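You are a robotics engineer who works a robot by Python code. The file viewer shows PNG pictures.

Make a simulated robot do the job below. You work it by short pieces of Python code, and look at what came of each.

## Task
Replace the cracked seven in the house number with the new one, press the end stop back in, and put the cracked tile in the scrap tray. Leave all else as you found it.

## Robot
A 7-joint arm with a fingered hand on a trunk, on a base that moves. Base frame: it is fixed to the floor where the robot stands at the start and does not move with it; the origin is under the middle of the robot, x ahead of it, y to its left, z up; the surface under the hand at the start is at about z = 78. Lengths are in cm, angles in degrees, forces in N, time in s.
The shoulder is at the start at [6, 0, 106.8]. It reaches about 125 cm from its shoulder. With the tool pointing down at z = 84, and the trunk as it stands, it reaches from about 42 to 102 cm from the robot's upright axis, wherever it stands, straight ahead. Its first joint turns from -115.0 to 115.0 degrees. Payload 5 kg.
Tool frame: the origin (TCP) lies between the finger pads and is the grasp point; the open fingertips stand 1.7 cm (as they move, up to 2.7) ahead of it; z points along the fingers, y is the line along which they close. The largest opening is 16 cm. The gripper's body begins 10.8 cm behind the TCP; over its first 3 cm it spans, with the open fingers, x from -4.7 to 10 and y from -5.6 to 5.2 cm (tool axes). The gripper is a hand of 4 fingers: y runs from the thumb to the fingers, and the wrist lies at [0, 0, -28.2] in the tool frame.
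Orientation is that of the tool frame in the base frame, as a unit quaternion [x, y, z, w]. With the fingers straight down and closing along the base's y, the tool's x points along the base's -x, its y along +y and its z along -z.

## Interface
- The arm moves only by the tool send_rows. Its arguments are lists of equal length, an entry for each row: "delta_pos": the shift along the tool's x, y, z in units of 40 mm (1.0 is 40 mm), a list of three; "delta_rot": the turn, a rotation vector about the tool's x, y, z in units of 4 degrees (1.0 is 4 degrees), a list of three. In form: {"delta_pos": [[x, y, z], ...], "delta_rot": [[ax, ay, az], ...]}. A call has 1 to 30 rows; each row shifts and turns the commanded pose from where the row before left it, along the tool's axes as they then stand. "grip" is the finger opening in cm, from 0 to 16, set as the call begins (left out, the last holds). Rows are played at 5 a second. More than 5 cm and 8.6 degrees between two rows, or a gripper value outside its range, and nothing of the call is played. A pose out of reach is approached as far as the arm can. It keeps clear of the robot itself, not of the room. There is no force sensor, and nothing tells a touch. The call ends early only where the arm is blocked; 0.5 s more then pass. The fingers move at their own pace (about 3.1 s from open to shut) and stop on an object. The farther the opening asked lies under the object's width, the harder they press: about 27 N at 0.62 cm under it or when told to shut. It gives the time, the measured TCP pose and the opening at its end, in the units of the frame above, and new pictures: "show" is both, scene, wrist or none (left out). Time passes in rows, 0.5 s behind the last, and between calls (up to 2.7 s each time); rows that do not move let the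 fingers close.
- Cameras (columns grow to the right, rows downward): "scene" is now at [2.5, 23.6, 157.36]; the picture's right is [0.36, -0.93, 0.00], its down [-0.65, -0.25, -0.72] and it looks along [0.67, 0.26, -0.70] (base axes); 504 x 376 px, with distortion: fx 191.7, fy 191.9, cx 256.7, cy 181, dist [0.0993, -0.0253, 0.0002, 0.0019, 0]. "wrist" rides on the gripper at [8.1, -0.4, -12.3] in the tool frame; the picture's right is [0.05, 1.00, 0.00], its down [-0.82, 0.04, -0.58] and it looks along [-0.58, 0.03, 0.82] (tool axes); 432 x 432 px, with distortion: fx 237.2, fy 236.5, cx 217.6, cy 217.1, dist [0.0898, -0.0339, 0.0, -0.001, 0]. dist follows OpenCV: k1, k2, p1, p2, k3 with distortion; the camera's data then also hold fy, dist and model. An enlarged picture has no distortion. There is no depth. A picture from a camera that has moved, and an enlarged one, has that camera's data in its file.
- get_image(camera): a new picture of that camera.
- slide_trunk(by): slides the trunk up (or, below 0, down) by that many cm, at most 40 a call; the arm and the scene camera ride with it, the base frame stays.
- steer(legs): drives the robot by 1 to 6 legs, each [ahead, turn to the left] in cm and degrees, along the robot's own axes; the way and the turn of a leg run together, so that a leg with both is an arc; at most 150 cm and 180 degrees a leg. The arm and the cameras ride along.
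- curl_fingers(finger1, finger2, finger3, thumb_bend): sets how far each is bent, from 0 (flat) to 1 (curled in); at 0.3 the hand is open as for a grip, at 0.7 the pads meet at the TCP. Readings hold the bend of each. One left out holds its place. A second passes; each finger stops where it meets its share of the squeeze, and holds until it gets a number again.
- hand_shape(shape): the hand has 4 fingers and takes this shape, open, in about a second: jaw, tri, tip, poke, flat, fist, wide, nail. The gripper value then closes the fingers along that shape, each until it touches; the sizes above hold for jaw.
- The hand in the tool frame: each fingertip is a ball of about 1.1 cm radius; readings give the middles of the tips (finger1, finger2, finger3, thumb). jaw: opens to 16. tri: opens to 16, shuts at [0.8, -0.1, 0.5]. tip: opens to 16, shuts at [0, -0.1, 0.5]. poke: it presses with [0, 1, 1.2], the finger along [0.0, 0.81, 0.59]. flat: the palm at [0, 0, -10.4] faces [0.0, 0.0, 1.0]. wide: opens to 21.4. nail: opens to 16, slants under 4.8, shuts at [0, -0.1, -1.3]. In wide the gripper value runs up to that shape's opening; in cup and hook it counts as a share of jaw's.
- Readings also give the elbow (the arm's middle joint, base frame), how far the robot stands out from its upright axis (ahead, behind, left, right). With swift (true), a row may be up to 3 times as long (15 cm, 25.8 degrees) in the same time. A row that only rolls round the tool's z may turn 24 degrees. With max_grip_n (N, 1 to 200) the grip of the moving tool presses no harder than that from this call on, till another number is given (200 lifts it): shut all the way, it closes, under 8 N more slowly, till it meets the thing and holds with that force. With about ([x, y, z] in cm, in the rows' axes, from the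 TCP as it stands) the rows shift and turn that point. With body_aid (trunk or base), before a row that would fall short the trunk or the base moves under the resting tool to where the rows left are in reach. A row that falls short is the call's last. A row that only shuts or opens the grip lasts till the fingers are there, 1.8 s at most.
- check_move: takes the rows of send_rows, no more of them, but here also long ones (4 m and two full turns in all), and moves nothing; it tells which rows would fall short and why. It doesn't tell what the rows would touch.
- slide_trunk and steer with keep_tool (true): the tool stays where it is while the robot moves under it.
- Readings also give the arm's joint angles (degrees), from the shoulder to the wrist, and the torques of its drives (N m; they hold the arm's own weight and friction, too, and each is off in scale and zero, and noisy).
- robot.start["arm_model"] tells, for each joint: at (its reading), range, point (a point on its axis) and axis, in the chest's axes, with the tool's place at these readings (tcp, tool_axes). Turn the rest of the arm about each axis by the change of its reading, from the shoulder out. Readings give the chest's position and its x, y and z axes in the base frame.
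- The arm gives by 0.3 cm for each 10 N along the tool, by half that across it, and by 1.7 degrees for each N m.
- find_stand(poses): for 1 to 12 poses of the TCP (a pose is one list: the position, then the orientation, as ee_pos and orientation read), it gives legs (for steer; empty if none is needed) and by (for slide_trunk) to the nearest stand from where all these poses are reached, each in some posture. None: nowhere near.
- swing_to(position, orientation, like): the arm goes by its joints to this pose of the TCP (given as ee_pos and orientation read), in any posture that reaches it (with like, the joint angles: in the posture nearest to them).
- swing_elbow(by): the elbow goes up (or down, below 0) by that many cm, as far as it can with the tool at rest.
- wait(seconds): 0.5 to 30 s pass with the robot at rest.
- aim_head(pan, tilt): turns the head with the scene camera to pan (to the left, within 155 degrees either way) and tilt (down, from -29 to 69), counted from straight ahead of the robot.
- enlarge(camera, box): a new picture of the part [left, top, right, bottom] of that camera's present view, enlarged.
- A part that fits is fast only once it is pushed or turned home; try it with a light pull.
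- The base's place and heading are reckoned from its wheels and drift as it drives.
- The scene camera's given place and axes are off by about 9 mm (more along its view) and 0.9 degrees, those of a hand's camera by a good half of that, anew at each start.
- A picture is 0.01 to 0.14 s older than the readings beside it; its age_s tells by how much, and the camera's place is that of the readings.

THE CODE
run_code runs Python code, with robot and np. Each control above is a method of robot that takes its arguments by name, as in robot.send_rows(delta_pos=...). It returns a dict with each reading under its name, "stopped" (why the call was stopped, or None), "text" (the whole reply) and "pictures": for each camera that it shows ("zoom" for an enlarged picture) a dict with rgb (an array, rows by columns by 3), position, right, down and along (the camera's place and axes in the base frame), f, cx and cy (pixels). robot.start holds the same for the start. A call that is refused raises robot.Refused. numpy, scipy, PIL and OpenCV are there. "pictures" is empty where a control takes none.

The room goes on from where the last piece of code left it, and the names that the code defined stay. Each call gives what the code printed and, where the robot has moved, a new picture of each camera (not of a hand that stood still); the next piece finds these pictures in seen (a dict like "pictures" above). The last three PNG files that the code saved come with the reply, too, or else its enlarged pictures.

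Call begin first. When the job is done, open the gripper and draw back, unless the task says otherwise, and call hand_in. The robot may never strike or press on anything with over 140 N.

Request:
begin()

```text
The code runs in /workdir/runs/start0.
time_s: 0.0
ee_pos: [57.08, -20.97, 94.16]
orientation: [0.0, 1.0, 0.0, 0.0]
opening: 16.02
shape: jaw
bend: [0.3, 0.3, 0.3, 0.3]
fingertips: [[3.0, 8.98, 0.75], [-0.07, 8.98, 0.71], [-2.96, 9.0, 0.66], [-0.01, -9.26, 0.39]]
joint angles: [-4.4, 21.5, -31.7, 117.3, 15.8, 45.2, -126.7]
joint torques: [0.23, -20.94, -3.76, -13.67, -0.2, 0.06, -0.39]
elbow: [27.71, -0.68, 151.93]
trunk travel left (down, up): [-42.3, 56.7]
robot x, y, heading: [0.24, -0.26, 0.2]
stands out: [64.0, 31.0, 35.9, 35.0]
chest position: [0.04, -0.03, 106.74]
chest axes: [[1.0, 0.0, -0.0001], [0.0, 1.0, 0.0], [0.0001, 0.0, 1.0]]
head pan, tilt: [21.1, 44.3]
at 0 s; pictures: scene, wrist
```

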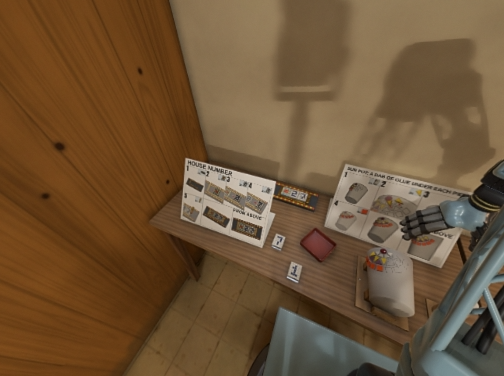

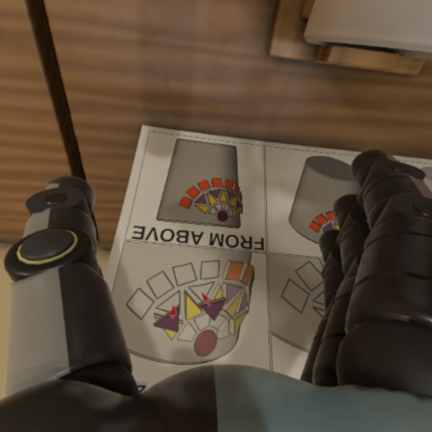

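```python
from PIL import Image
import json
print({k:v for k,v in robot.start.items() if k not in('pictures','text')})
def zoom(cam, box, name):
    r = robot.enlarge(camera=cam, box=box)
    p = r['pictures']['zoom']
    Image.fromarray(p['rgb']).save(name)
    return p
p1=zoom('scene',[175,150,285,255],'z1.png')
p2=zoom('scene',[262,175,332,227],'z2.png')
p3=zoom('scene',[255,215,345,295],'z3.png')
print({k:v for k,v in p1.items() if k!='rgb'}, p1['rgb'].shape)
```

```text
{'stopped': None, 'time_s': 0.0, 'ee_pos': [57.08, -20.97, 94.16], 'orientation': [0.0, 1.0, 0.0, 0.0], 'opening': 16.02, 'shape': 'jaw', 'bend': [0.3, 0.3, 0.3, 0.3], 'fingertips': [[3.0, 8.98, 0.75], [-0.07, 8.98, 0.71], [-2.96, 9.0, 0.66], [-0.01, -9.26, 0.39]], 'joint angles': [-4.4, 21.5, -31.7, 117.3, 15.8, 45.2, -126.7], 'joint torques': [0.23, -20.94, -3.76, -13.67, -0.2, 0.06, -0.39], 'elbow': [27.71, -0.68, 151.93], 'trunk travel left (down, up)': [-42.3, 56.7], 'robot x, y, heading': [0.24, -0.26, 0.2], 'stands out': [64.0, 31.0, 35.9, 35.0], 'chest position': [0.04, -0.03, 106.74], 'chest axes': [[1.0, 0.0, -0.0001], [0.0, 1.0, 0.0], [0.0001, 0.0, 1.0]], 'head pan, tilt': [21.1, 44.3], 'arm_model': {'at': [-4.42, 21.52, -31.69, 117.32, 15.75, 45.24, -126.69], 'range': [[-112.0, 112.0], [-18.0, 155.0], [-147.0, 147.0], [2.0, 147.0], [-164.0, 164.0], [-115.0, 115.0], [-172.0, 172.0]], 'point': [[5.99, 0.0, -9.99], [5.99, 0.0, 0.01], [11.47, 0.42, 13.94], [27.83, -0.59, 45.1], [39.27, -7.66, 37.67], [57.11, -20.95, 15.6], [57.11, -20.95, 8.6]], 'axis': [[0.0001, 0.0, -1.0], [-0.077, 0.997, 0.0], [0.3657, 0.0282, 0.9303], [0.4218, 0.886, -0.1927], [0.5694, -0.4242, -0.7042], [0.5975, 0.8019, 0.0001], [0.0, 0.0001, -1.0]], 'slides': [False, False, False, False, False, False, False], 'tcp': [57.11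, -20.94, -12.57], 'tool_axes': [[-1.0, 0.0, 0.0], [0.0, 1.0, 0.0001], [0.0, 0.0001, -1.0]]}}
{'position': array([  2.5 ,  23.6 , 157.36]), 'right': array([ 0.3606, -0.9327,  0.    ]), 'down': array([-0.6511, -0.2517, -0.716 ]), 'along': array([ 0.6679,  0.2582, -0.6981]), 'f': 696.3, 'cx': 346.9, 'cy': 111.9, 'age_s': 0.045} (376, 504, 3)
at 0 s; pictures: z1.png, z2.png, z3.png
```

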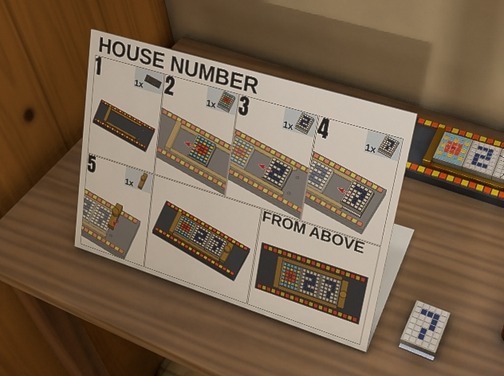

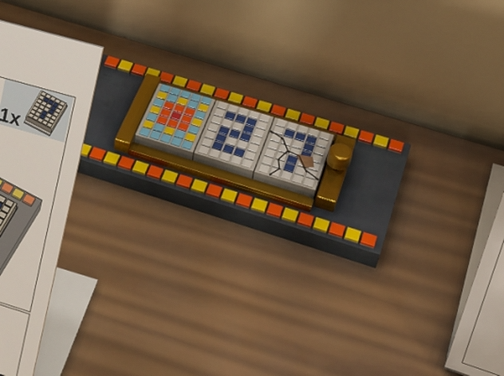

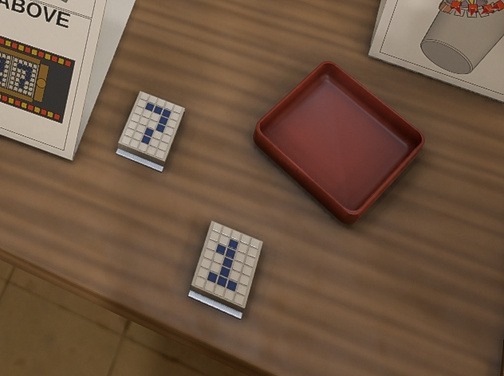

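```python
p1=zoom('scene',[198,170,268,215],'z1.png')
p2=zoom('scene',[178,190,238,235],'z2.png')
p3=zoom('scene',[282,182,322,212],'z3.png')
```

```text
at 0 s; pictures: z1.png, z2.png, z3.png
```

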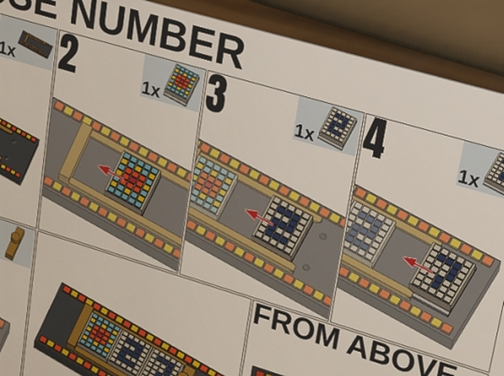

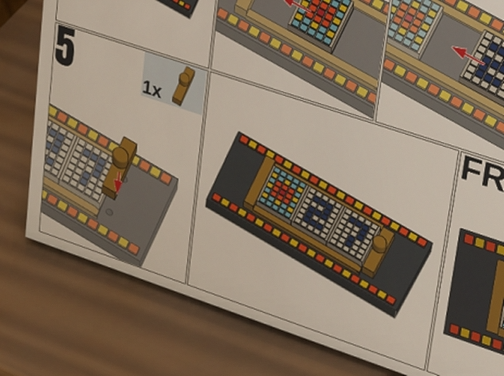

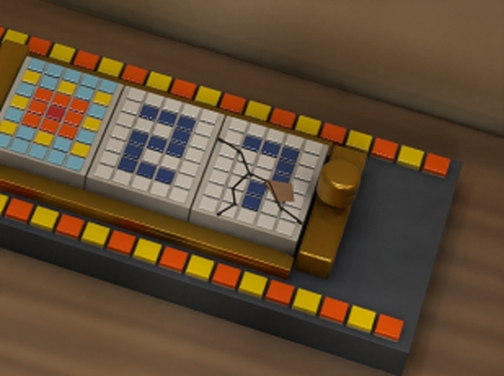

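```python
import cv2
from scipy.spatial.transform import Rotation as Rot
np.set_printoptions(precision=2, suppress=True)
def ray(p,u,v):
    if 'dist' in p and p['dist'] is not None:
        K=np.array([[p['f'],0,p['cx']],[0,p.get('fy',p['f']),p['cy']],[0,0,1.]])
        x,y=cv2.undistortPoints(np.array([[[u,v]]],float),K,np.array(p['dist'],float))[0,0]
    else:
        x=(u-p['cx'])/p['f']; y=(v-p['cy'])/p['f']
    d=np.array(p['along'])+x*np.array(p['right'])+y*np.array(p['down'])
    return np.array(p['position'],float), d/np.linalg.norm(d)
def onz(p,u,v,z):
    o,d=ray(p,u,v); return o+d*(z-o[2])/d[2]
S0=robot.start['pictures']['scene']
print({k:v for k,v in S0.items() if k!='rgb'})
for n,(u,v,z) in dict(plateFR=(314,211,78),plateBR=(319,195,80),knob=(309,196,82),seven=(278,241,79),one=(294,270,79),tray=(318,244,78),tableFL=(149,221,78),tableF=(400,343,78),tableB=(330,192,78),cardFR=(261,248,78),cardFL=(181,217,78),cardBR=(275,213,78),card2FL=(324,226,78),card2FR=(441,267,78)).items():
    print(n,onz(S0,u,v,z))
p1=zoom('scene',[130,120,330,290],'z1.png')
p2=zoom('scene',[300,140,504,340],'z2.png')
```

```text
{'position': array([  2.5 ,  23.6 , 157.36]), 'right': array([ 0.36, -0.93,  0.  ]), 'down': array([-0.65, -0.25, -0.72]), 'along': array([ 0.67,  0.26, -0.7 ]), 'f': 191.7, 'cx': 256.7, 'cy': 181.0, 'fy': 191.9, 'dist': array([ 0.1 , -0.03,  0.  ,  0.  ,  0.  ]), 'model': 'radial', 'age_s': 0.045}
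plateFR [68.62 18.1  78.  ]
plateBR [78.52 17.47 80.  ]
knob [74.   22.26 82.  ]
seven [45.63 30.25 79.  ]
one [36.31 21.09 79.  ]
tray [51.33 13.79 78.  ]
tableFL [34.4 91.1 78. ]
tableF [ 28.27 -13.11  78.  ]
tableB [84.91 12.1  78.  ]
cardFR [40.38 36.27 78.  ]
cardFL [41.45 78.52 78.  ]
cardBR [60.2  36.01 78.  ]
card2FL [61.55 12.45 78.  ]
card2FR [ 59.73 -30.44  78.  ]
at 0 s; pictures: z1.png, z2.png
```

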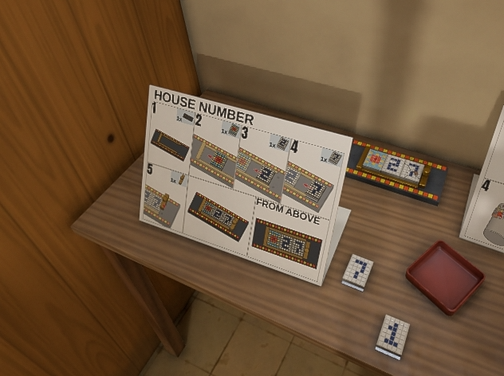

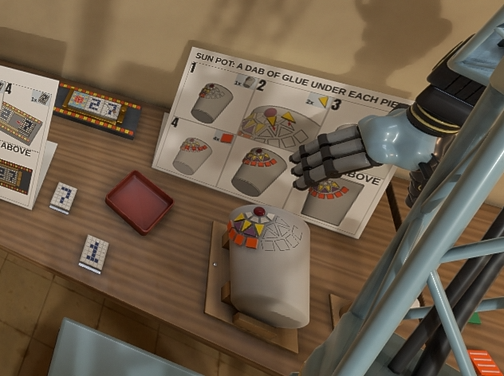

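```python
state={'r':robot.start}
def upd(r):
    state['r']=r
    if r.get('stopped'): print('STOPPED:',r['stopped'])
    return r
def pose():
    r=state['r']; return np.array(r['ee_pos'],float), Rot.from_quat(r['orientation']).as_matrix()
RD=np.array([[-1,0,0],[0,1,0],[0,0,-1.]])
def Rz(a): return Rot.from_euler('z',a,degrees=True).as_matrix()
def Ry(a): return Rot.from_euler('y',a,degrees=True).as_matrix()
def Rx(a): return Rot.from_euler('x',a,degrees=True).as_matrix()
def mkrows(p0,R0,p1,R1,step=3.0,astep=6.0,nmin=1):
    rv=Rot.from_matrix(R0.T@R1).as_rotvec()
    n=int(max(nmin,np.ceil(np.linalg.norm(p1-p0)/step-1e-9),np.ceil(np.degrees(np.linalg.norm(rv))/astep-1e-9)))
    dps=[];drs=[];R=R0.copy()
    for i in range(n):
        dps.append((R.T@((p1-p0)/n)/4).tolist()); drs.append((np.degrees(rv)/n/4).tolist())
        R=R@Rot.from_rotvec(rv/n).as_matrix()
    return dps,drs
def show(r=None):
    r=r or state['r']
    R=Rot.from_quat(r['orientation']).as_matrix()
    print('t',r['time_s'],'pos',r['ee_pos'],'rot',Rot.from_matrix(R@RD.T).as_rotvec(degrees=True),'open',r['opening'],'J',r['joint angles'],'elbow',r['elbow'])
def goto(p1,R1=None,step=3.0,astep=6.0,check=False,quiet=False,**kw):
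    p0,R0=pose(); R1=R0 if R1 is None else R1; p1=np.array(p1,float)
    dps,drs=mkrows(p0,R0,p1,R1,step,astep)
    if check:
        print(robot.check_move(delta_pos=dps[:30],delta_rot=drs[:30])['text']); return
    for i in range(0,len(dps),30):
        r=upd(robot.send_rows(delta_pos=dps[i:i+30],delta_rot=drs[i:i+30],**kw))
        if r.get('stopped'): break
    if not quiet: show()
    return r
goto([55,-21,116],RD)
goto([68,24,112],RD,check=True)
```

```text
t 2.1 pos [55.12, -21.06, 116.09] rot [ 0.   -0.11  0.  ] open 16.02 J [-7.5, 5.8, -33.0, 105.3, 3.4, 69.8, -116.5] elbow [15.02, -1.11, 156.11]
every row is in reach
fingertips at the last pose, as now bent (base frame): [[64.8, 33.2, 111.3], [67.8, 33.2, 111.2], [70.8, 33.2, 111.2], [67.8, 15.0, 111.4]]
at 2 s; pictures: scene, wrist
```

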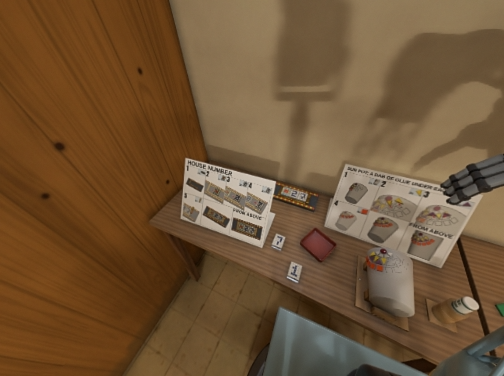

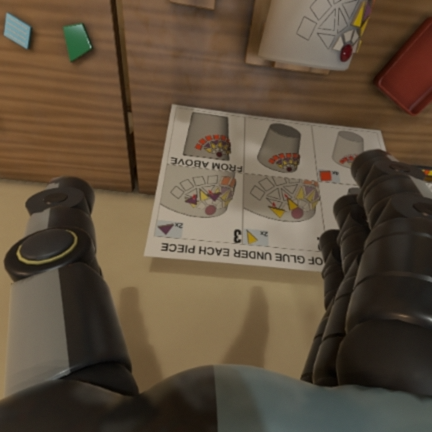

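```python
views=[]
def snap(cam='wrist'):
    r=robot.get_image(camera=cam); p=r['pictures'][cam]; p['pose']=pose(); return p
goto([62,22,114],RD)
W1=snap(); print({k:v for k,v in W1.items() if k!='rgb'})
```

```text
t 5.6 pos [61.81, 22.16, 113.81] rot [-0.11  0.    0.  ] open 16.02 J [-28.3, 13.3, -7.9, 97.6, 1.8, 69.3, -70.0] elbow [20.11, 6.95, 154.13]
{'position': array([ 53.9 ,  21.66, 126.14]), 'right': array([-0.05,  1.  , -0.  ]), 'down': array([0.82, 0.04, 0.58]), 'along': array([ 0.58,  0.03, -0.82]), 'f': 237.2, 'cx': 217.6, 'cy': 217.1, 'fy': 236.5, 'dist': array([ 0.09, -0.03,  0.  , -0.  ,  0.  ]), 'model': 'radial', 'age_s': 0.042, 'pose': (array([ 61.81,  22.16, 113.81]), array([[-1.,  0.,  0.],
       [ 0.,  1., -0.],
       [-0., -0., -1.]]))}
at 6 s; pictures: scene, wrist
```

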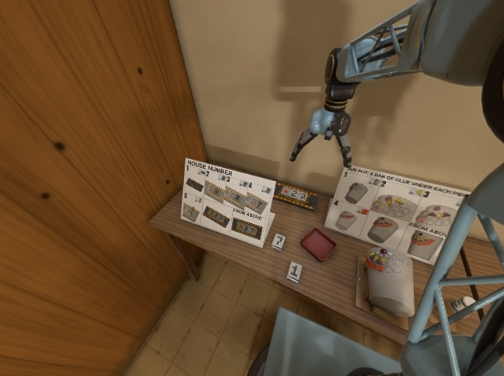

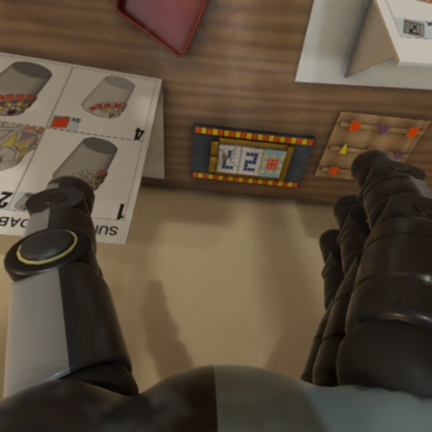

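```python
def zoom(cam, box, name=None, flip=False):
    r = robot.enlarge(camera=cam, box=[int(b) for b in box])
    p = r['pictures']['zoom']; p['pose']=pose()
    if name: Image.fromarray(p['rgb']).save(name)
    return p
def tri(obs):
    A=np.zeros((3,3));b=np.zeros(3);rs=[]
    for p,u,v in obs:
        o,d=ray(p,u,v);M=np.eye(3)-np.outer(d,d);A+=M;b+=M@o;rs.append((o,M))
    x=np.linalg.solve(A,b)
    return x,[round(float(np.linalg.norm(M@(x-o))),2) for o,M in rs]
Z1=zoom('wrist',[185,85,321,221],'z1.png')
Z2=zoom('wrist',[190,120,262,192],'z2.png')
print('card2 top left',tri([(S0,345,164),(W1,125,244)]))
print('card2 bottom left',tri([(S0,324,226),(W1,162,79)]))
print('card1 top right',tri([(S0,276,182),(W1,397,62)]))
print('card1 back foot',tri([(S0,275,213),(W1,296,81)]))
print('plate BR',tri([(S0,319,195),(W1,192,177)]))
print('wall',onz(W1,170,187,78),onz(W1,320,203,78))
```

```text
card2 top left (array([ 70.46,  13.03, 108.37]), [0.28, 0.28])
card2 bottom left (array([58.8 , 12.95, 81.7 ]), [0.02, 0.02])
card1 top right (array([ 54.67,  35.35, 104.67]), [0.54, 0.54])
card1 back foot (array([58.25, 35.14, 80.41]), [0.5, 0.5])
plate BR (array([74.23, 17.73, 84.38]), [0.09, 0.09])
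wall [80.12 12.02 78.  ] [82.6  47.06 78.  ]
at 6 s; pictures: z1.png, z2.png
```

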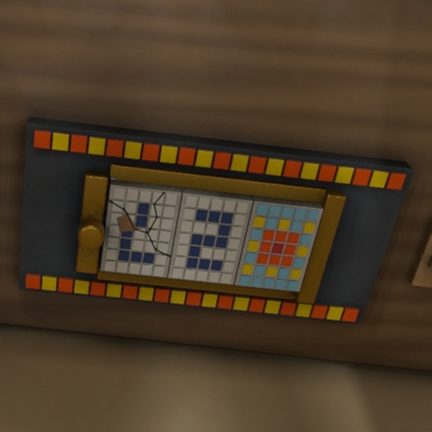

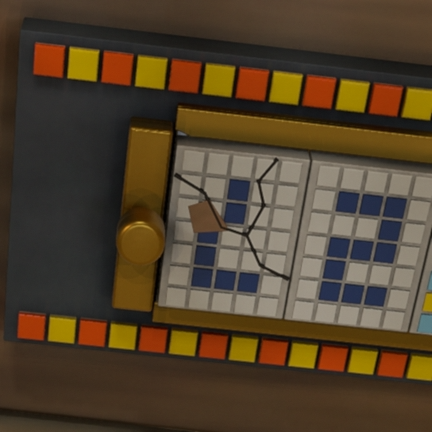

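```python
# track the commanded pose from now on
cmd={'p':np.array([61.87,22.08,113.9]),'R':RD.copy()}
def goto(p1,R1=None,step=3.0,astep=6.0,check=False,quiet=False,hold=0,**kw):
    p0,R0=cmd['p'],cmd['R']; R1=R0 if R1 is None else R1; p1=np.array(p1,float)
    dps,drs=mkrows(p0,R0,p1,R1,step,astep)
    dps+=[[0,0,0]]*hold; drs+=[[0,0,0]]*hold
    if check:
        print(robot.check_move(delta_pos=dps[:30],delta_rot=drs[:30])['text']); return
    for i in range(0,len(dps),30):
        r=upd(robot.send_rows(delta_pos=dps[i:i+30],delta_rot=drs[i:i+30],**kw))
        if r.get('stopped'):
            cmd['p'],cmd['R']=pose(); print(r['text']); return r
    cmd['p']=p1; cmd['R']=R1.copy()
    if not quiet: show()
    return r
def wide_view():
    p=snap(); return p
cal=[]
def calview():
    # four quadrant enlargements + whole view
    v={'pose':pose(),'full':snap(),'z':[]}
    for box in ([72,0,216,144],[216,0,360,144],[72,120,216,264],[216,120,360,264]):
        v['z'].append(zoom('wrist',box))
    cal.append(v)
calview()
for p,R in [([62,24,116],Rz(35)@RD),([62,24,116],Rz(-35)@RD),([60,24,116],Ry(20)@RD),([52,24,116],RD),([60,10,118],Rx(15)@Ry(15)@RD),([60,34,118],Rx(-15)@Ry(15)@RD)]:
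    goto(p,R,hold=2); print('   err',pose()[0]-cmd['p']); calview()
M=np.vstack([np.hstack([c['full']['rgb'] for c in cal[1:4]]),np.hstack([c['full']['rgb'] for c in cal[4:7]])])
Image.fromarray(M).save('m.png')
```

```text
t 7.3 pos [62.12, 23.94, 116.1] rot [ 0.    0.   35.17] open 16.02 J [-25.2, 13.5, -2.4, 94.4, 0.5, 72.1, -102.4] elbow [20.45, 6.81, 154.39]
   err [ 0.12 -0.06  0.1 ]
t 10.2 pos [62.09, 24.14, 116.06] rot [ -0.35   0.   -35.17] open 16.02 J [-28.1, 13.7, -5.7, 94.2, 1.3, 72.4, -32.7] elbow [20.3, 7.27, 154.13]
   err [0.09 0.14 0.06]
t 12.1 pos [60.11, 24.01, 116.2] rot [ 0.23 20.28 -0.12] open 16.02 J [-20.2, 22.1, 0.5, 84.4, 7.0, 92.5, -70.1] elbow [27.34, 8.11, 151.47]
   err [0.11 0.01 0.2 ]
t 13.6 pos [52.05, 23.89, 115.85] rot [ 0.   -0.11 -0.11] open 16.02 J [-25.2, 3.4, 2.3, 107.1, -0.1, 69.4, -62.3] elbow [12.55, 3.34, 156.57]
   err [ 0.05 -0.11 -0.15]
t 15.5 pos [60.02, 9.89, 118.04] rot [15.22 15.22  2.19] open 16.02 J [-7.7, 14.0, -6.1, 93.7, 16.6, 87.9, -93.6] elbow [22.49, 1.86, 153.56]
   err [ 0.02 -0.11  0.04]
t 17.9 pos [60.04, 34.01, 118.09] rot [-15.09  15.09  -2.07] open 16.02 J [-27.4, 29.0, 10.0, 71.7, -7.4, 100.8, -50.9] elbow [30.89, 13.7, 148.26]
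   err [0.04 0.01 0.09]
at 18 s; pictures: scene, wrist, m.png
```

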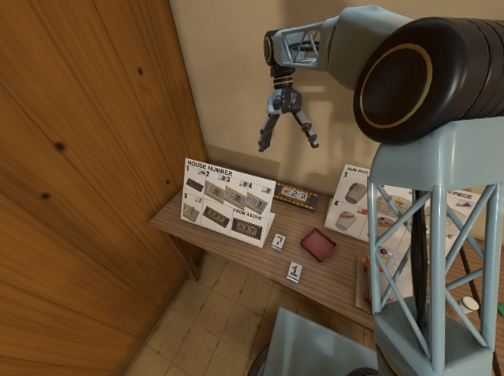

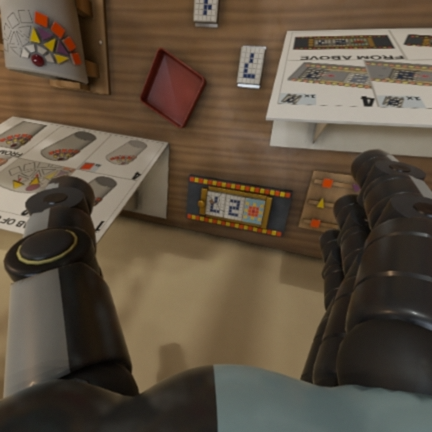

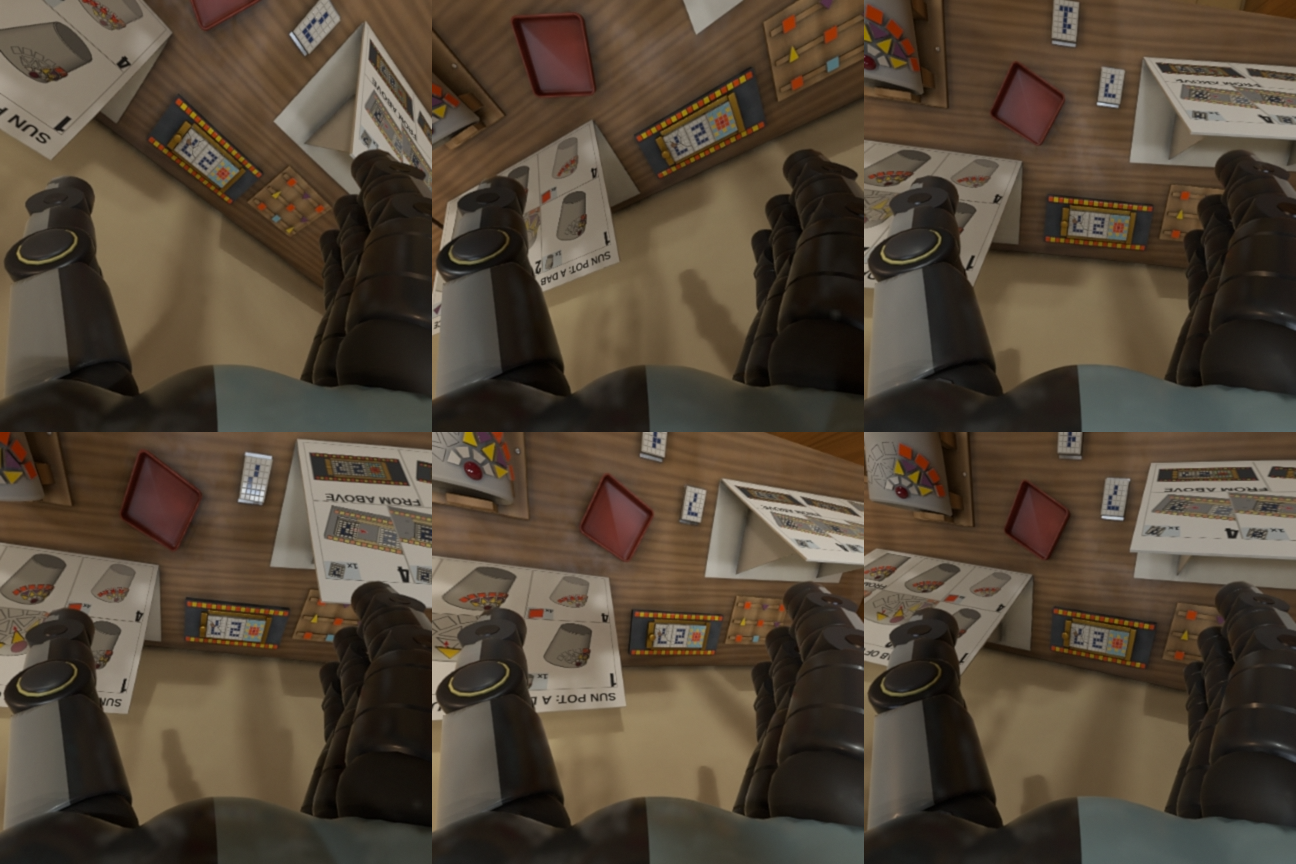

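```python
from scipy.optimize import least_squares
cps=[(np.array([61.87,22.08,113.9]),RD)]+[(np.array(p,float),R) for p,R in [([62,24,116],Rz(35)@RD),([62,24,116],Rz(-35)@RD),([60,24,116],Ry(20)@RD),([52,24,116],RD),([60,10,118],Rx(15)@Ry(15)@RD),([60,34,118],Rx(-15)@Ry(15)@RD)]]
for c,cp in zip(cal,cps): c['cmd']=cp
def camR(p): return np.stack([p['right'],p['down'],p['along']],1)
ts=[];Rs=[]
for c in cal:
    p,R=c['pose']; ts.append(R.T@(c['full']['position']-p)); Rs.append(R.T@camR(c['full']))
print(np.array(ts)); 
tc0=np.mean(ts,0); Rc0=Rot.from_matrix(np.array(Rs)).mean().as_matrix(); print(tc0,Rc0)
sift=cv2.SIFT_create(contrastThreshold=0.02)
def feats(c):
    P=[];D=[]
    for z in c['z']:
        g=cv2.cvtColor(z['rgb'],cv2.COLOR_RGB2GRAY)
        k,d=sift.detectAndCompute(g,None)
        if d is None: continue
        xy=np.array([q.pt for q in k]); P.append((xy-[z['cx'],z['cy']])/z['f']); D.append(d)
    return np.vstack(P),np.vstack(D)
for c in cal: c['P'],c['D']=feats(c)
print([len(c['P']) for c in cal], cal[0]['z'][0]['f'])
def campose(cp,x):
    p,R=cp; return p+R@(tc0+x[:3]), R@Rc0@Rot.from_rotvec(x[3:6]).as_matrix()
bf=cv2.BFMatcher()
def getpairs(cal):
    pairs=[]
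    for i in range(len(cal)):
        for j in range(i+1,len(cal)):
            m=bf.knnMatch(cal[i]['D'],cal[j]['D'],k=2)
            g=[(a.queryIdx,a.trainIdx) for a,b in m if a.distance<0.7*b.distance]
            if len(g)<8: continue
            g=np.array(g); a=cal[i]['P'][g[:,0]]; b=cal[j]['P'][g[:,1]]
            k=np.linalg.norm(a-b,axis=1)>0.01
            pairs.append((i,j,a[k],b[k]))
    return pairs
pairs=getpairs(cal)
def epi(x,pairs,cps,ret=False):
    out=[];X=[]
    for i,j,a,b in pairs:
        o1,R1=campose(cps[i],x);o2,R2=campose(cps[j],x)
        d1=np.c_[a,np.ones(len(a))]@R1.T; d2=np.c_[b,np.ones(len(b))]@R2.T
        d1/=np.linalg.norm(d1,axis=1)[:,None]; d2/=np.linalg.norm(d2,axis=1)[:,None]
        t=o2-o1; n=np.cross(t,d1); n/=np.linalg.norm(n,axis=1)[:,None]
        out.append((n*d2).sum(1)*700)
        if ret:
            c=(d1*d2).sum(1); s=(d1@t-c*(d2@t))/(1-c*c); X.append(o1+d1*s[:,None])
    return (out,X) if ret else np.concatenate(out)
e=epi(np.zeros(6),pairs,cps); print(len(e),np.median(abs(e)))
s=least_squares(epi,np.zeros(6),args=(pairs,cps),loss='cauchy',f_scale=1.0,x_scale=[1,1,1,.02,.02,.02]); print(s.x[:3],np.degrees(s.x[3:]),np.median(abs(s.fun)))
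cps2=[c['pose'] for c in cal]
s2=least_squares(epi,np.zeros(6),args=(pairs,cps2),loss='cauchy',f_scale=1.0,x_scale=[1,1,1,.02,.02,.02]); print(s2.x[:3],np.degrees(s2.x[3:]),np.median(abs(s2.fun)))
```

```text
[[  7.91  -0.52 -12.33]
 [  8.13  -0.27 -12.22]
 [  8.2   -0.37 -12.24]
 [  8.16  -0.25 -12.01]
 [  8.06  -0.37 -12.35]
 [  8.2   -0.23 -12.17]
 [  8.14  -0.48 -12.27]]
[  8.11  -0.36 -12.23] [[ 0.05 -0.82 -0.58]
 [ 1.    0.04  0.03]
 [ 0.   -0.58  0.82]]
[1537, 1847, 1807, 1752, 2084, 1571, 2010] 735.8
5184 2.021195196575797
[ 0.3  -0.14 -0.21] [-0.33  0.54 -0.93] 1.0169454919669119
[ 0.64 -0.98 -0.41] [-0.67  1.43 -0.41] 1.7091498425647154
at 18 s; pictures: none, as the robot has not moved
```

```python
np.set_printoptions(precision=3, suppress=True)
for c in cal:
    p,R=c['cmd']; print(R.T@(c['full']['position']-p), np.degrees(Rot.from_matrix(Rc0.T@R.T@camR(c['full'])).as_rotvec()), c['z'][0]['position']-c['full']['position'])
cps3=[]
for c in cal:
    Rc=Rot.from_matrix(camR(c['full'])).as_matrix(); R=Rc@Rc0.T; cps3.append((c['full']['position']-R@tc0,R))
s3=least_squares(epi,np.zeros(6),args=(pairs,cps3),loss='cauchy',f_scale=1.0,x_scale=[1,1,1,.02,.02,.02]); print(s3.x[:3],np.degrees(s3.x[3:]),np.median(abs(s3.fun)))
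def ba(cal,pairs,base,sp=0.07,sa=0.15):
    n=len(cal)
    def un(y): return [(base[i][0]+y[6+6*i:9+6*i],Rot.from_rotvec(y[9+6*i:12+6*i]).as_matrix()@base[i][1]) for i in range(n)]
    def f(y):
        e=epi(y[:6],pairs,un(y)); e=np.sign(e)*np.sqrt(np.log1p((e/0.6)**2))*0.5
        pr=(y[6:].reshape(n,6)/np.array([sp]*3+[np.radians(sa)]*3)).ravel()
        return np.r_[e,pr,y[:3]/0.5,y[3:6]/np.radians(0.6)]
    s=least_squares(f,np.zeros(6+6*n),x_scale=np.tile([1,1,1,.02,.02,.02],n+1))
    y=s.x; e=epi(y[:6],pairs,un(y)); C=np.linalg.inv(s.jac.T@s.jac); sd=np.sqrt(np.diag(C))
    print('cam',y[:3],np.degrees(y[3:6]),'sd',sd[:3],np.degrees(sd[3:6]),'med',np.median(abs(e)))
    print(np.c_[y[6:].reshape(n,6)[:,:3],np.degrees(y[6:].reshape(n,6)[:,3:])])
    return y[:6],un(y)
xA,PA=ba(cal,pairs,cps)
xB,PB=ba(cal,pairs,cps3)
```

```text
[  7.97  -0.42 -12.24] [-0.044 -0.142 -0.047] [0. 0. 0.]
[  8.063  -0.409 -12.32 ] [ 0.026 -0.049 -0.194] [0. 0. 0.]
[  8.226  -0.108 -12.29 ] [ 0.02  -0.415  0.044] [0. 0. 0.]
[  8.064  -0.28  -12.272] [0.267 0.255 0.148] [0. 0. 0.]
[  8.04  -0.46 -12.18] [-0.077 -0.017  0.175] [0. 0. 0.]
[  8.128  -0.417 -12.289] [ 0.232  0.34  -0.053] [0. 0. 0.]
[  8.083  -0.445 -12.394] [ 0.161 -0.057 -0.042] [0. 0. 0.]
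[ 0.57  -0.253 -0.442] [-0.873  0.566  0.005] 1.3591005718473417
cam [ 0.323 -0.135 -0.14 ] [-0.408  0.462 -0.574] sd [0.127 0.105 0.208] [0.166 0.157 0.174] med 0.35011426729601225
[[-0.003  0.039 -0.026 -0.13   0.007 -0.021]
 [-0.018 -0.019  0.012 -0.021 -0.018  0.216]
 [-0.034  0.008  0.008 -0.143  0.051 -0.14 ]
 [-0.006  0.034 -0.039  0.101  0.067 -0.124]
 [ 0.099 -0.073 -0.     0.048 -0.102 -0.077]
 [-0.042 -0.025  0.031  0.185  0.052  0.154]
 [ 0.005  0.036  0.014 -0.025 -0.052 -0.007]]
cam [ 0.384 -0.109 -0.475] [-0.642  0.503 -0.289] sd [0.126 0.105 0.207] [0.165 0.157 0.173] med 0.33619686930705384
[[-0.065  0.102 -0.006  0.033  0.163 -0.012]
 [ 0.019 -0.018 -0.017  0.039 -0.006  0.063]
 [-0.    -0.012  0.002 -0.013 -0.016  0.04 ]
 [-0.014 -0.089  0.026 -0.142 -0.078 -0.041]
 [ 0.08   0.012  0.042 -0.     0.023  0.052]
 [-0.03  -0.031 -0.017  0.041 -0.083  0.009]
 [ 0.01   0.037 -0.029  0.029 -0.04  -0.064]]
at 18 s; pictures: none, as the robot has not moved
```

```python
XC=xA.copy()
out,X=epi(XC,pairs,PA,True)
e=np.concatenate(out);X=np.vstack(X);k=abs(e)<0.7;X=X[k]
m=(X[:,2]<84)&(X[:,2]>74)
h,b=np.histogram(X[m,2],bins=np.arange(76,84,0.25)); print(list(zip(b.round(2),h)))
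def fix(p,cp=None):
    cp=cp or (cmd['p'].copy(),cmd['R'].copy())
    o,R=campose(cp,XC); q=dict(p); q['position']=o; q['right'],q['down'],q['along']=R.T; q['cp']=cp; return q
def proj(p,X):
    X=np.atleast_2d(X); c=(X-p['position'])@camR(p); x=c[:,0]/c[:,2]; y=c[:,1]/c[:,2]
    if p.get('dist') is not None:
        k1,k2,p1,p2,k3=p['dist']; r2=x*x+y*y; s=1+k1*r2+k2*r2*r2+k3*r2**3
        x,y=x*s+2*p1*x*y+p2*(r2+2*x*x),y*s+p1*(r2+2*y*y)+2*p2*x*y
    return np.c_[x*p['f']+p['cx'],y*p.get('fy',p['f'])+p['cy']]
def ortho(p,z,xr,yr,s=20,grid=1.0):
    # up = +x, left = +y
    xs=xr[1]-np.arange(int((xr[1]-xr[0])*s))/s; ys=yr[1]-np.arange(int((yr[1]-yr[0])*s))/s
    Y,Xx=np.meshgrid(ys,xs); uv=proj(p,np.c_[Xx.ravel(),Y.ravel(),np.full(Xx.size,z)]).astype(np.float32)
    im=cv2.remap(p['rgb'],uv[:,0].reshape(Xx.shape),uv[:,1].reshape(Xx.shape),cv2.INTER_CUBIC)
    if grid:
        ov=im.copy()
        for x in np.arange(np.ceil(xr[0]/grid)*grid,xr[1],grid):
            v=int(round((xr[1]-x)*s)); cv2.line(ov,(0,v),(im.shape[1],v),(0,255,255),1); cv2.putText(im,'%g'%x,(2,v-2),0,0.4,(255,255,255),1); cv2.putText(ov,'%g'%x,(2,v-2),0,0.4,(255,255,255),1)
        for y in np.arange(np.ceil(yr[0]/grid)*grid,yr[1],grid):
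            u=int(round((yr[1]-y)*s)); cv2.line(ov,(u,0),(u,im.shape[0]),(0,255,255),1); cv2.putText(im,'%g'%y,(u+2,12),0,0.4,(255,255,255),1); cv2.putText(ov,'%g'%y,(u+2,12),0,0.4,(255,255,255),1)
        im=cv2.addWeighted(im,0.75,ov,0.25,0)
    return im
import matplotlib; matplotlib.use('Agg'); import matplotlib.pyplot as plt
fig,a=plt.subplots(1,2,figsize=(14,7)); 
sc=a[0].scatter(-X[:,1],X[:,0],c=X[:,2],s=5,vmin=78,vmax=86,cmap='jet'); plt.colorbar(sc); a[0].set_xlim(-60,5);a[0].set_ylim(30,85);a[0].grid()
k=(X[:,1]>15)&(X[:,1]<36); a[1].scatter(X[k,0],X[k,2],s=3); a[1].set_xlim(30,85); a[1].set_ylim(76,88); a[1].grid()
plt.tight_layout(); plt.savefig('pc.png')
```

```text
[(np.float64(76.0), np.int64(0)), (np.float64(76.25), np.int64(3)), (np.float64(76.5), np.int64(0)), (np.float64(76.75), np.int64(1)), (np.float64(77.0), np.int64(1)), (np.float64(77.25), np.int64(6)), (np.float64(77.5), np.int64(8)), (np.float64(77.75), np.int64(15)), (np.float64(78.0), np.int64(29)), (np.float64(78.25), np.int64(40)), (np.float64(78.5), np.int64(41)), (np.float64(78.75), np.int64(67)), (np.float64(79.0), np.int64(215)), (np.float64(79.25), np.int64(296)), (np.float64(79.5), np.int64(238)), (np.float64(79.75), np.int64(80)), (np.float64(80.0), np.int64(73)), (np.float64(80.25), np.int64(107)), (np.float64(80.5), np.int64(735)), (np.float64(80.75), np.int64(462)), (np.float64(81.0), np.int64(37)), (np.float64(81.25), np.int64(4)), (np.float64(81.5), np.int64(8)), (np.float64(81.75), np.int64(9)), (np.float64(82.0), np.int64(2)), (np.float64(82.25), np.int64(0)), (np.float64(82.5), np.int64(1)), (np.float64(82.75), np.int64(1)), (np.float64(83.0), np.int64(0)), (np.float64(83.25), np.int64(0)), (np.float64(83.5), np.int64(2))]
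Traceback (most recent call last):
  File "code10", line 29, in <module>
    import matplotlib; matplotlib.use('Agg'); import matplotlib.pyplot as plt
    ^^^^^^^^^^^^^^^^^
ModuleNotFoundError: No module named 'matplotlib'
at 18 s; pictures: none, as the robot has not moved
```

```python
goto([60,24,114],RD,hold=1)
def grip(g,n=1,**kw):
    r=upd(robot.send_rows(delta_pos=[[0,0,0]]*n,delta_rot=[[0,0,0]]*n,grip=g,**kw)); 
    print('open',r['opening'],'tips',r['fingertips'],'bend',r['bend']); return r
ims=[]
for sh,g in (('jaw',4),('tip',4),('nail',4),('poke',None)):
    r=upd(robot.hand_shape(shape=sh)); print(sh,r['opening'],r['fingertips'])
    if g is not None: grip(g,n=10)
    w=snap(); z=zoom('scene',[255,75,375,195]); 
    ims.append(np.vstack([w['rgb'],z['rgb'][:, 36:468]]))
Image.fromarray(np.hstack(ims)).save('m.png')
```

```text
t 19.3 pos [59.95, 24.04, 113.99] rot [-0.115  0.    -0.115] open 16.02 J [-16.2, 12.1, 9.3, 99.1, -2.2, 69.0, -63.9] elbow [19.8, 4.81, 154.62]
jaw 16.02 [[3.03, 8.99, 0.67], [-0.03, 9.0, 0.56], [-3.06, 9.06, 0.59], [-0.01, -9.26, 0.39]]
open 3.89 tips [[3.0, 3.12, 0.71], [-0.01, 3.08, 0.75], [-2.99, 3.07, 0.63], [-0.06, -3.3, 0.44]] bend [0.6, 0.6, 0.6, 0.6]
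tip 15.89 [[3.03, 11.97, -1.12], [0.0, 8.91, 0.73], [-2.93, 12.08, -1.11], [0.03, -8.94, 0.53]]
open 4.0 tips [[2.96, 12.52, -1.51], [-0.04, 3.16, 0.63], [-2.91, 12.53, -1.53], [-0.01, -3.22, 0.37]] bend [0.01, 0.6, 0.01, 0.6]
nail 16.0 [[2.96, 12.52, -1.51], [-0.04, 8.89, 0.73], [-2.91, 12.53, -1.53], [0.01, -9.02, 0.61]]
open 3.94 tips [[2.98, 12.39, -1.48], [0.11, 2.97, -1.21], [-2.91, 12.53, -1.53], [-0.05, -3.31, -1.38]] bend [0.02, 0.65, 0.01, 0.5]
poke 0.0 [[3.02, 0.94, -3.68], [-0.01, 1.28, -3.67], [-2.96, 1.23, -3.8], [-0.01, 0.39, 0.41]]
at 37 s; pictures: scene, wrist, m.png
```

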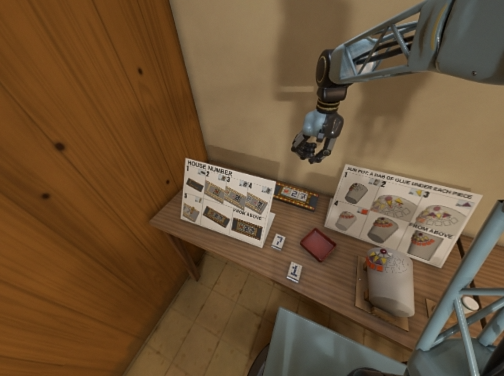

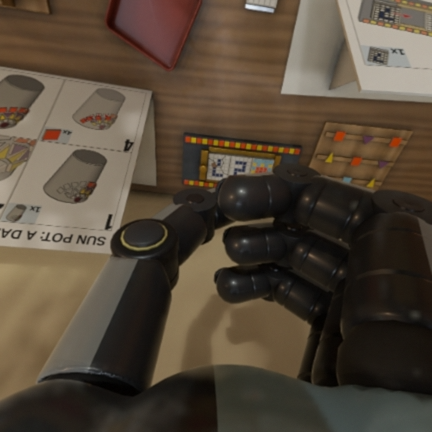

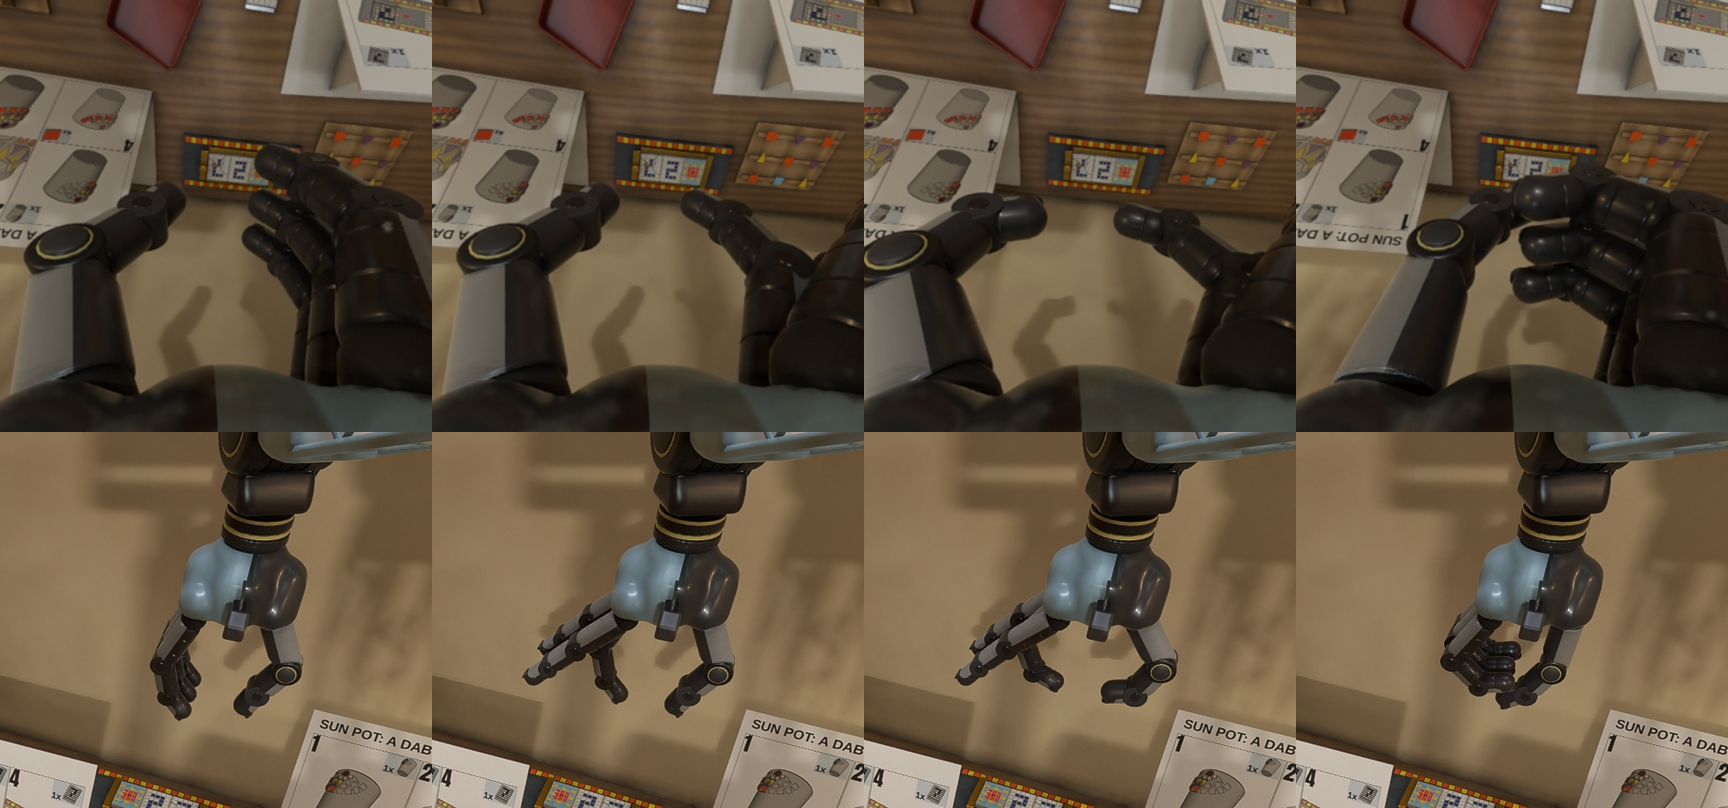

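```python
r=upd(robot.hand_shape(shape='tip')); grip(7,n=8)
goto([66,25,112],RD)
goto([66,25,92],RD,hold=2)
def fz(box,name=None):
    return fix(zoom('wrist',box,name))
def zat(X,half=36,name=None):
    w=fix(cal[0]['full']); u,v=proj(w,X)[0]
    u=np.clip(u,half,432-half); v=np.clip(v,half,432-half)
    return fz([u-half,v-half,u+half,v+half],name)
A1=zat([70.5,22,80.5],45); A2=zat([70.5,27,80.5],110)
Image.fromarray(np.hstack([ortho(A1,80.7,(65,77),(16,28),60),cv2.resize(A2['rgb'][::-1,::-1],(720,720))])).save('m.png')
```

```text
open 6.97 tips [[3.03, 12.55, -1.48], [0.06, 4.43, 0.61], [-2.97, 12.44, -1.53], [-0.06, -4.86, 0.46]] bend [0.02, 0.53, 0.01, 0.53]
t 43.2 pos [66.03, 25.18, 111.9] rot [-0.229  0.115 -0.115] open 6.97 J [-15.8, 19.4, 8.9, 91.7, -3.3, 69.3, -64.5] elbow [25.44, 6.46, 152.04]
t 45.4 pos [65.66, 25.13, 91.88] rot [0.229 0.229 0.   ] open 6.97 J [-15.9, 29.5, 8.7, 103.6, -5.4, 47.5, -62.8] elbow [33.07, 8.52, 148.29]
at 45 s; pictures: scene, wrist, m.png
```

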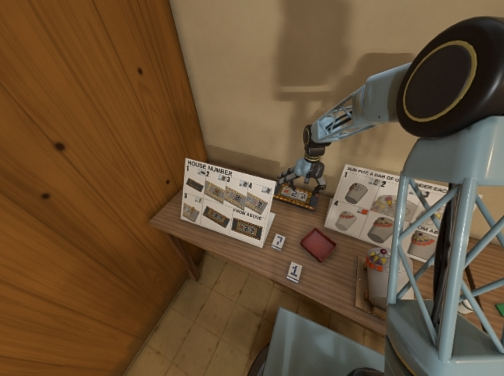

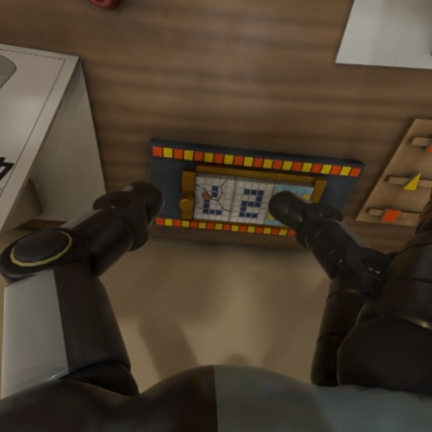

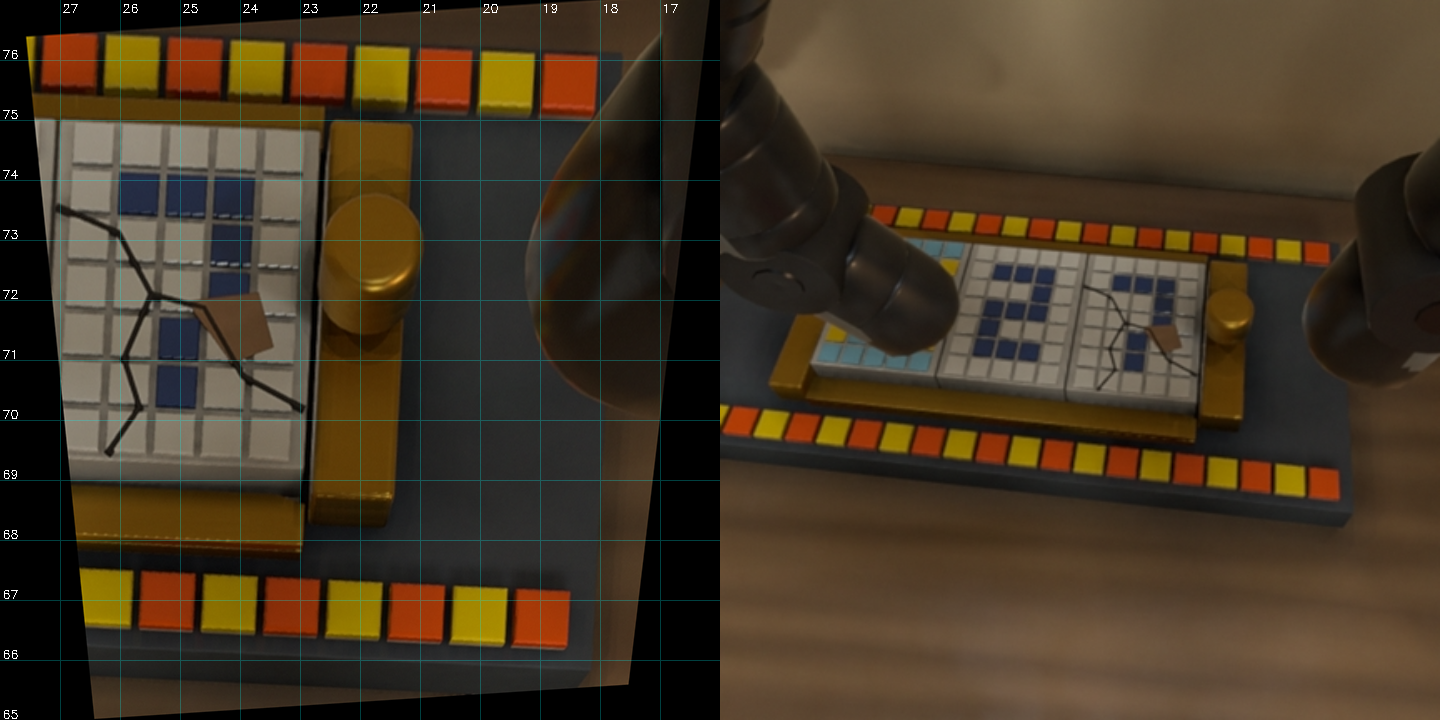

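```python
print('wall', [onz(fix(seen['wrist']),u,v,78) for u,v in [(170,243),(300,252)]])
near=[]
def nearview(X=[70.5,23,80.5],half=60):
    z=zat(X,half); v={'pose':pose(),'cmd':(cmd['p'].copy(),cmd['R'].copy()),'full':snap(),'z':[z]}
    v['P'],v['D']=feats(v); near.append(v); print('   err',pose()[0]-cmd['p'], v['full']['position']-cmd['p']-cmd['R']@tc0); return z
nearview()
for p,R in [([70,23,90],RD),([60,23,88],RD),([66,24,88],Ry(-25)@RD),([68,23,89],Rz(20)@RD),([68,24,89],Rz(-25)@RD)]:
    goto(p,R,step=2,astep=4,hold=3); nearview()
M=np.vstack([np.hstack([c['z'][0]['rgb'][::-1,::-1] for c in near[0:3]]),np.hstack([c['z'][0]['rgb'][::-1,::-1] for c in near[3:6]])])
Image.fromarray(M).save('m.png')
```

```text
wall [array([81.599, 19.02 , 78.   ]), array([82.134, 38.58 , 78.   ])]
   err [-0.34  0.13 -0.12] [-0.326 -0.085 -0.107]
t 46.7 pos [69.81, 22.97, 89.77] rot [0.229 0.229 0.   ] open 6.97 J [-13.5, 33.7, 8.3, 99.3, -5.8, 47.6, -65.6] elbow [36.11, 7.88, 145.83]
   err [-0.19 -0.03 -0.23] [-0.326 -0.135 -0.227]
t 48.6 pos [59.97, 22.86, 87.9] rot [0.229 0.115 0.   ] open 6.97 J [-16.6, 27.1, 7.7, 114.3, -5.0, 39.0, -62.6] elbow [31.34, 8.05, 149.6]
   err [-0.03 -0.14 -0.1 ] [-0.036 -0.035  0.113]
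t 51.8 pos [66.0, 23.93, 87.93] rot [  0.347 -24.958   0.   ] open 6.97 J [-26.3, 25.3, 0.1, 122.1, -47.3, 14.4, -19.3] elbow [28.71, 11.13, 150.14]
   err [ 0.   -0.07 -0.07] [-0.069  0.035  0.008]
t 54.1 pos [67.88, 22.87, 88.87] rot [ 0.115  0.345 20.149] open 6.97 J [3.2, 36.3, 31.6, 102.3, -24.2, 48.5, -70.3] elbow [38.38, 0.39, 144.69]
   err [-0.12 -0.13 -0.13] [-0.127  0.019 -0.037]
t 57.2 pos [67.97, 24.07, 88.96] rot [  0.231   0.462 -24.709] open 6.97 J [-5.5, 34.4, 20.8, 101.7, -15.3, 46.9, -31.7] elbow [37.31, 4.53, 145.76]
   err [-0.03  0.07 -0.04] [-0.126 -0.157  0.003]
at 57 s; pictures: scene, wrist, m.png
```

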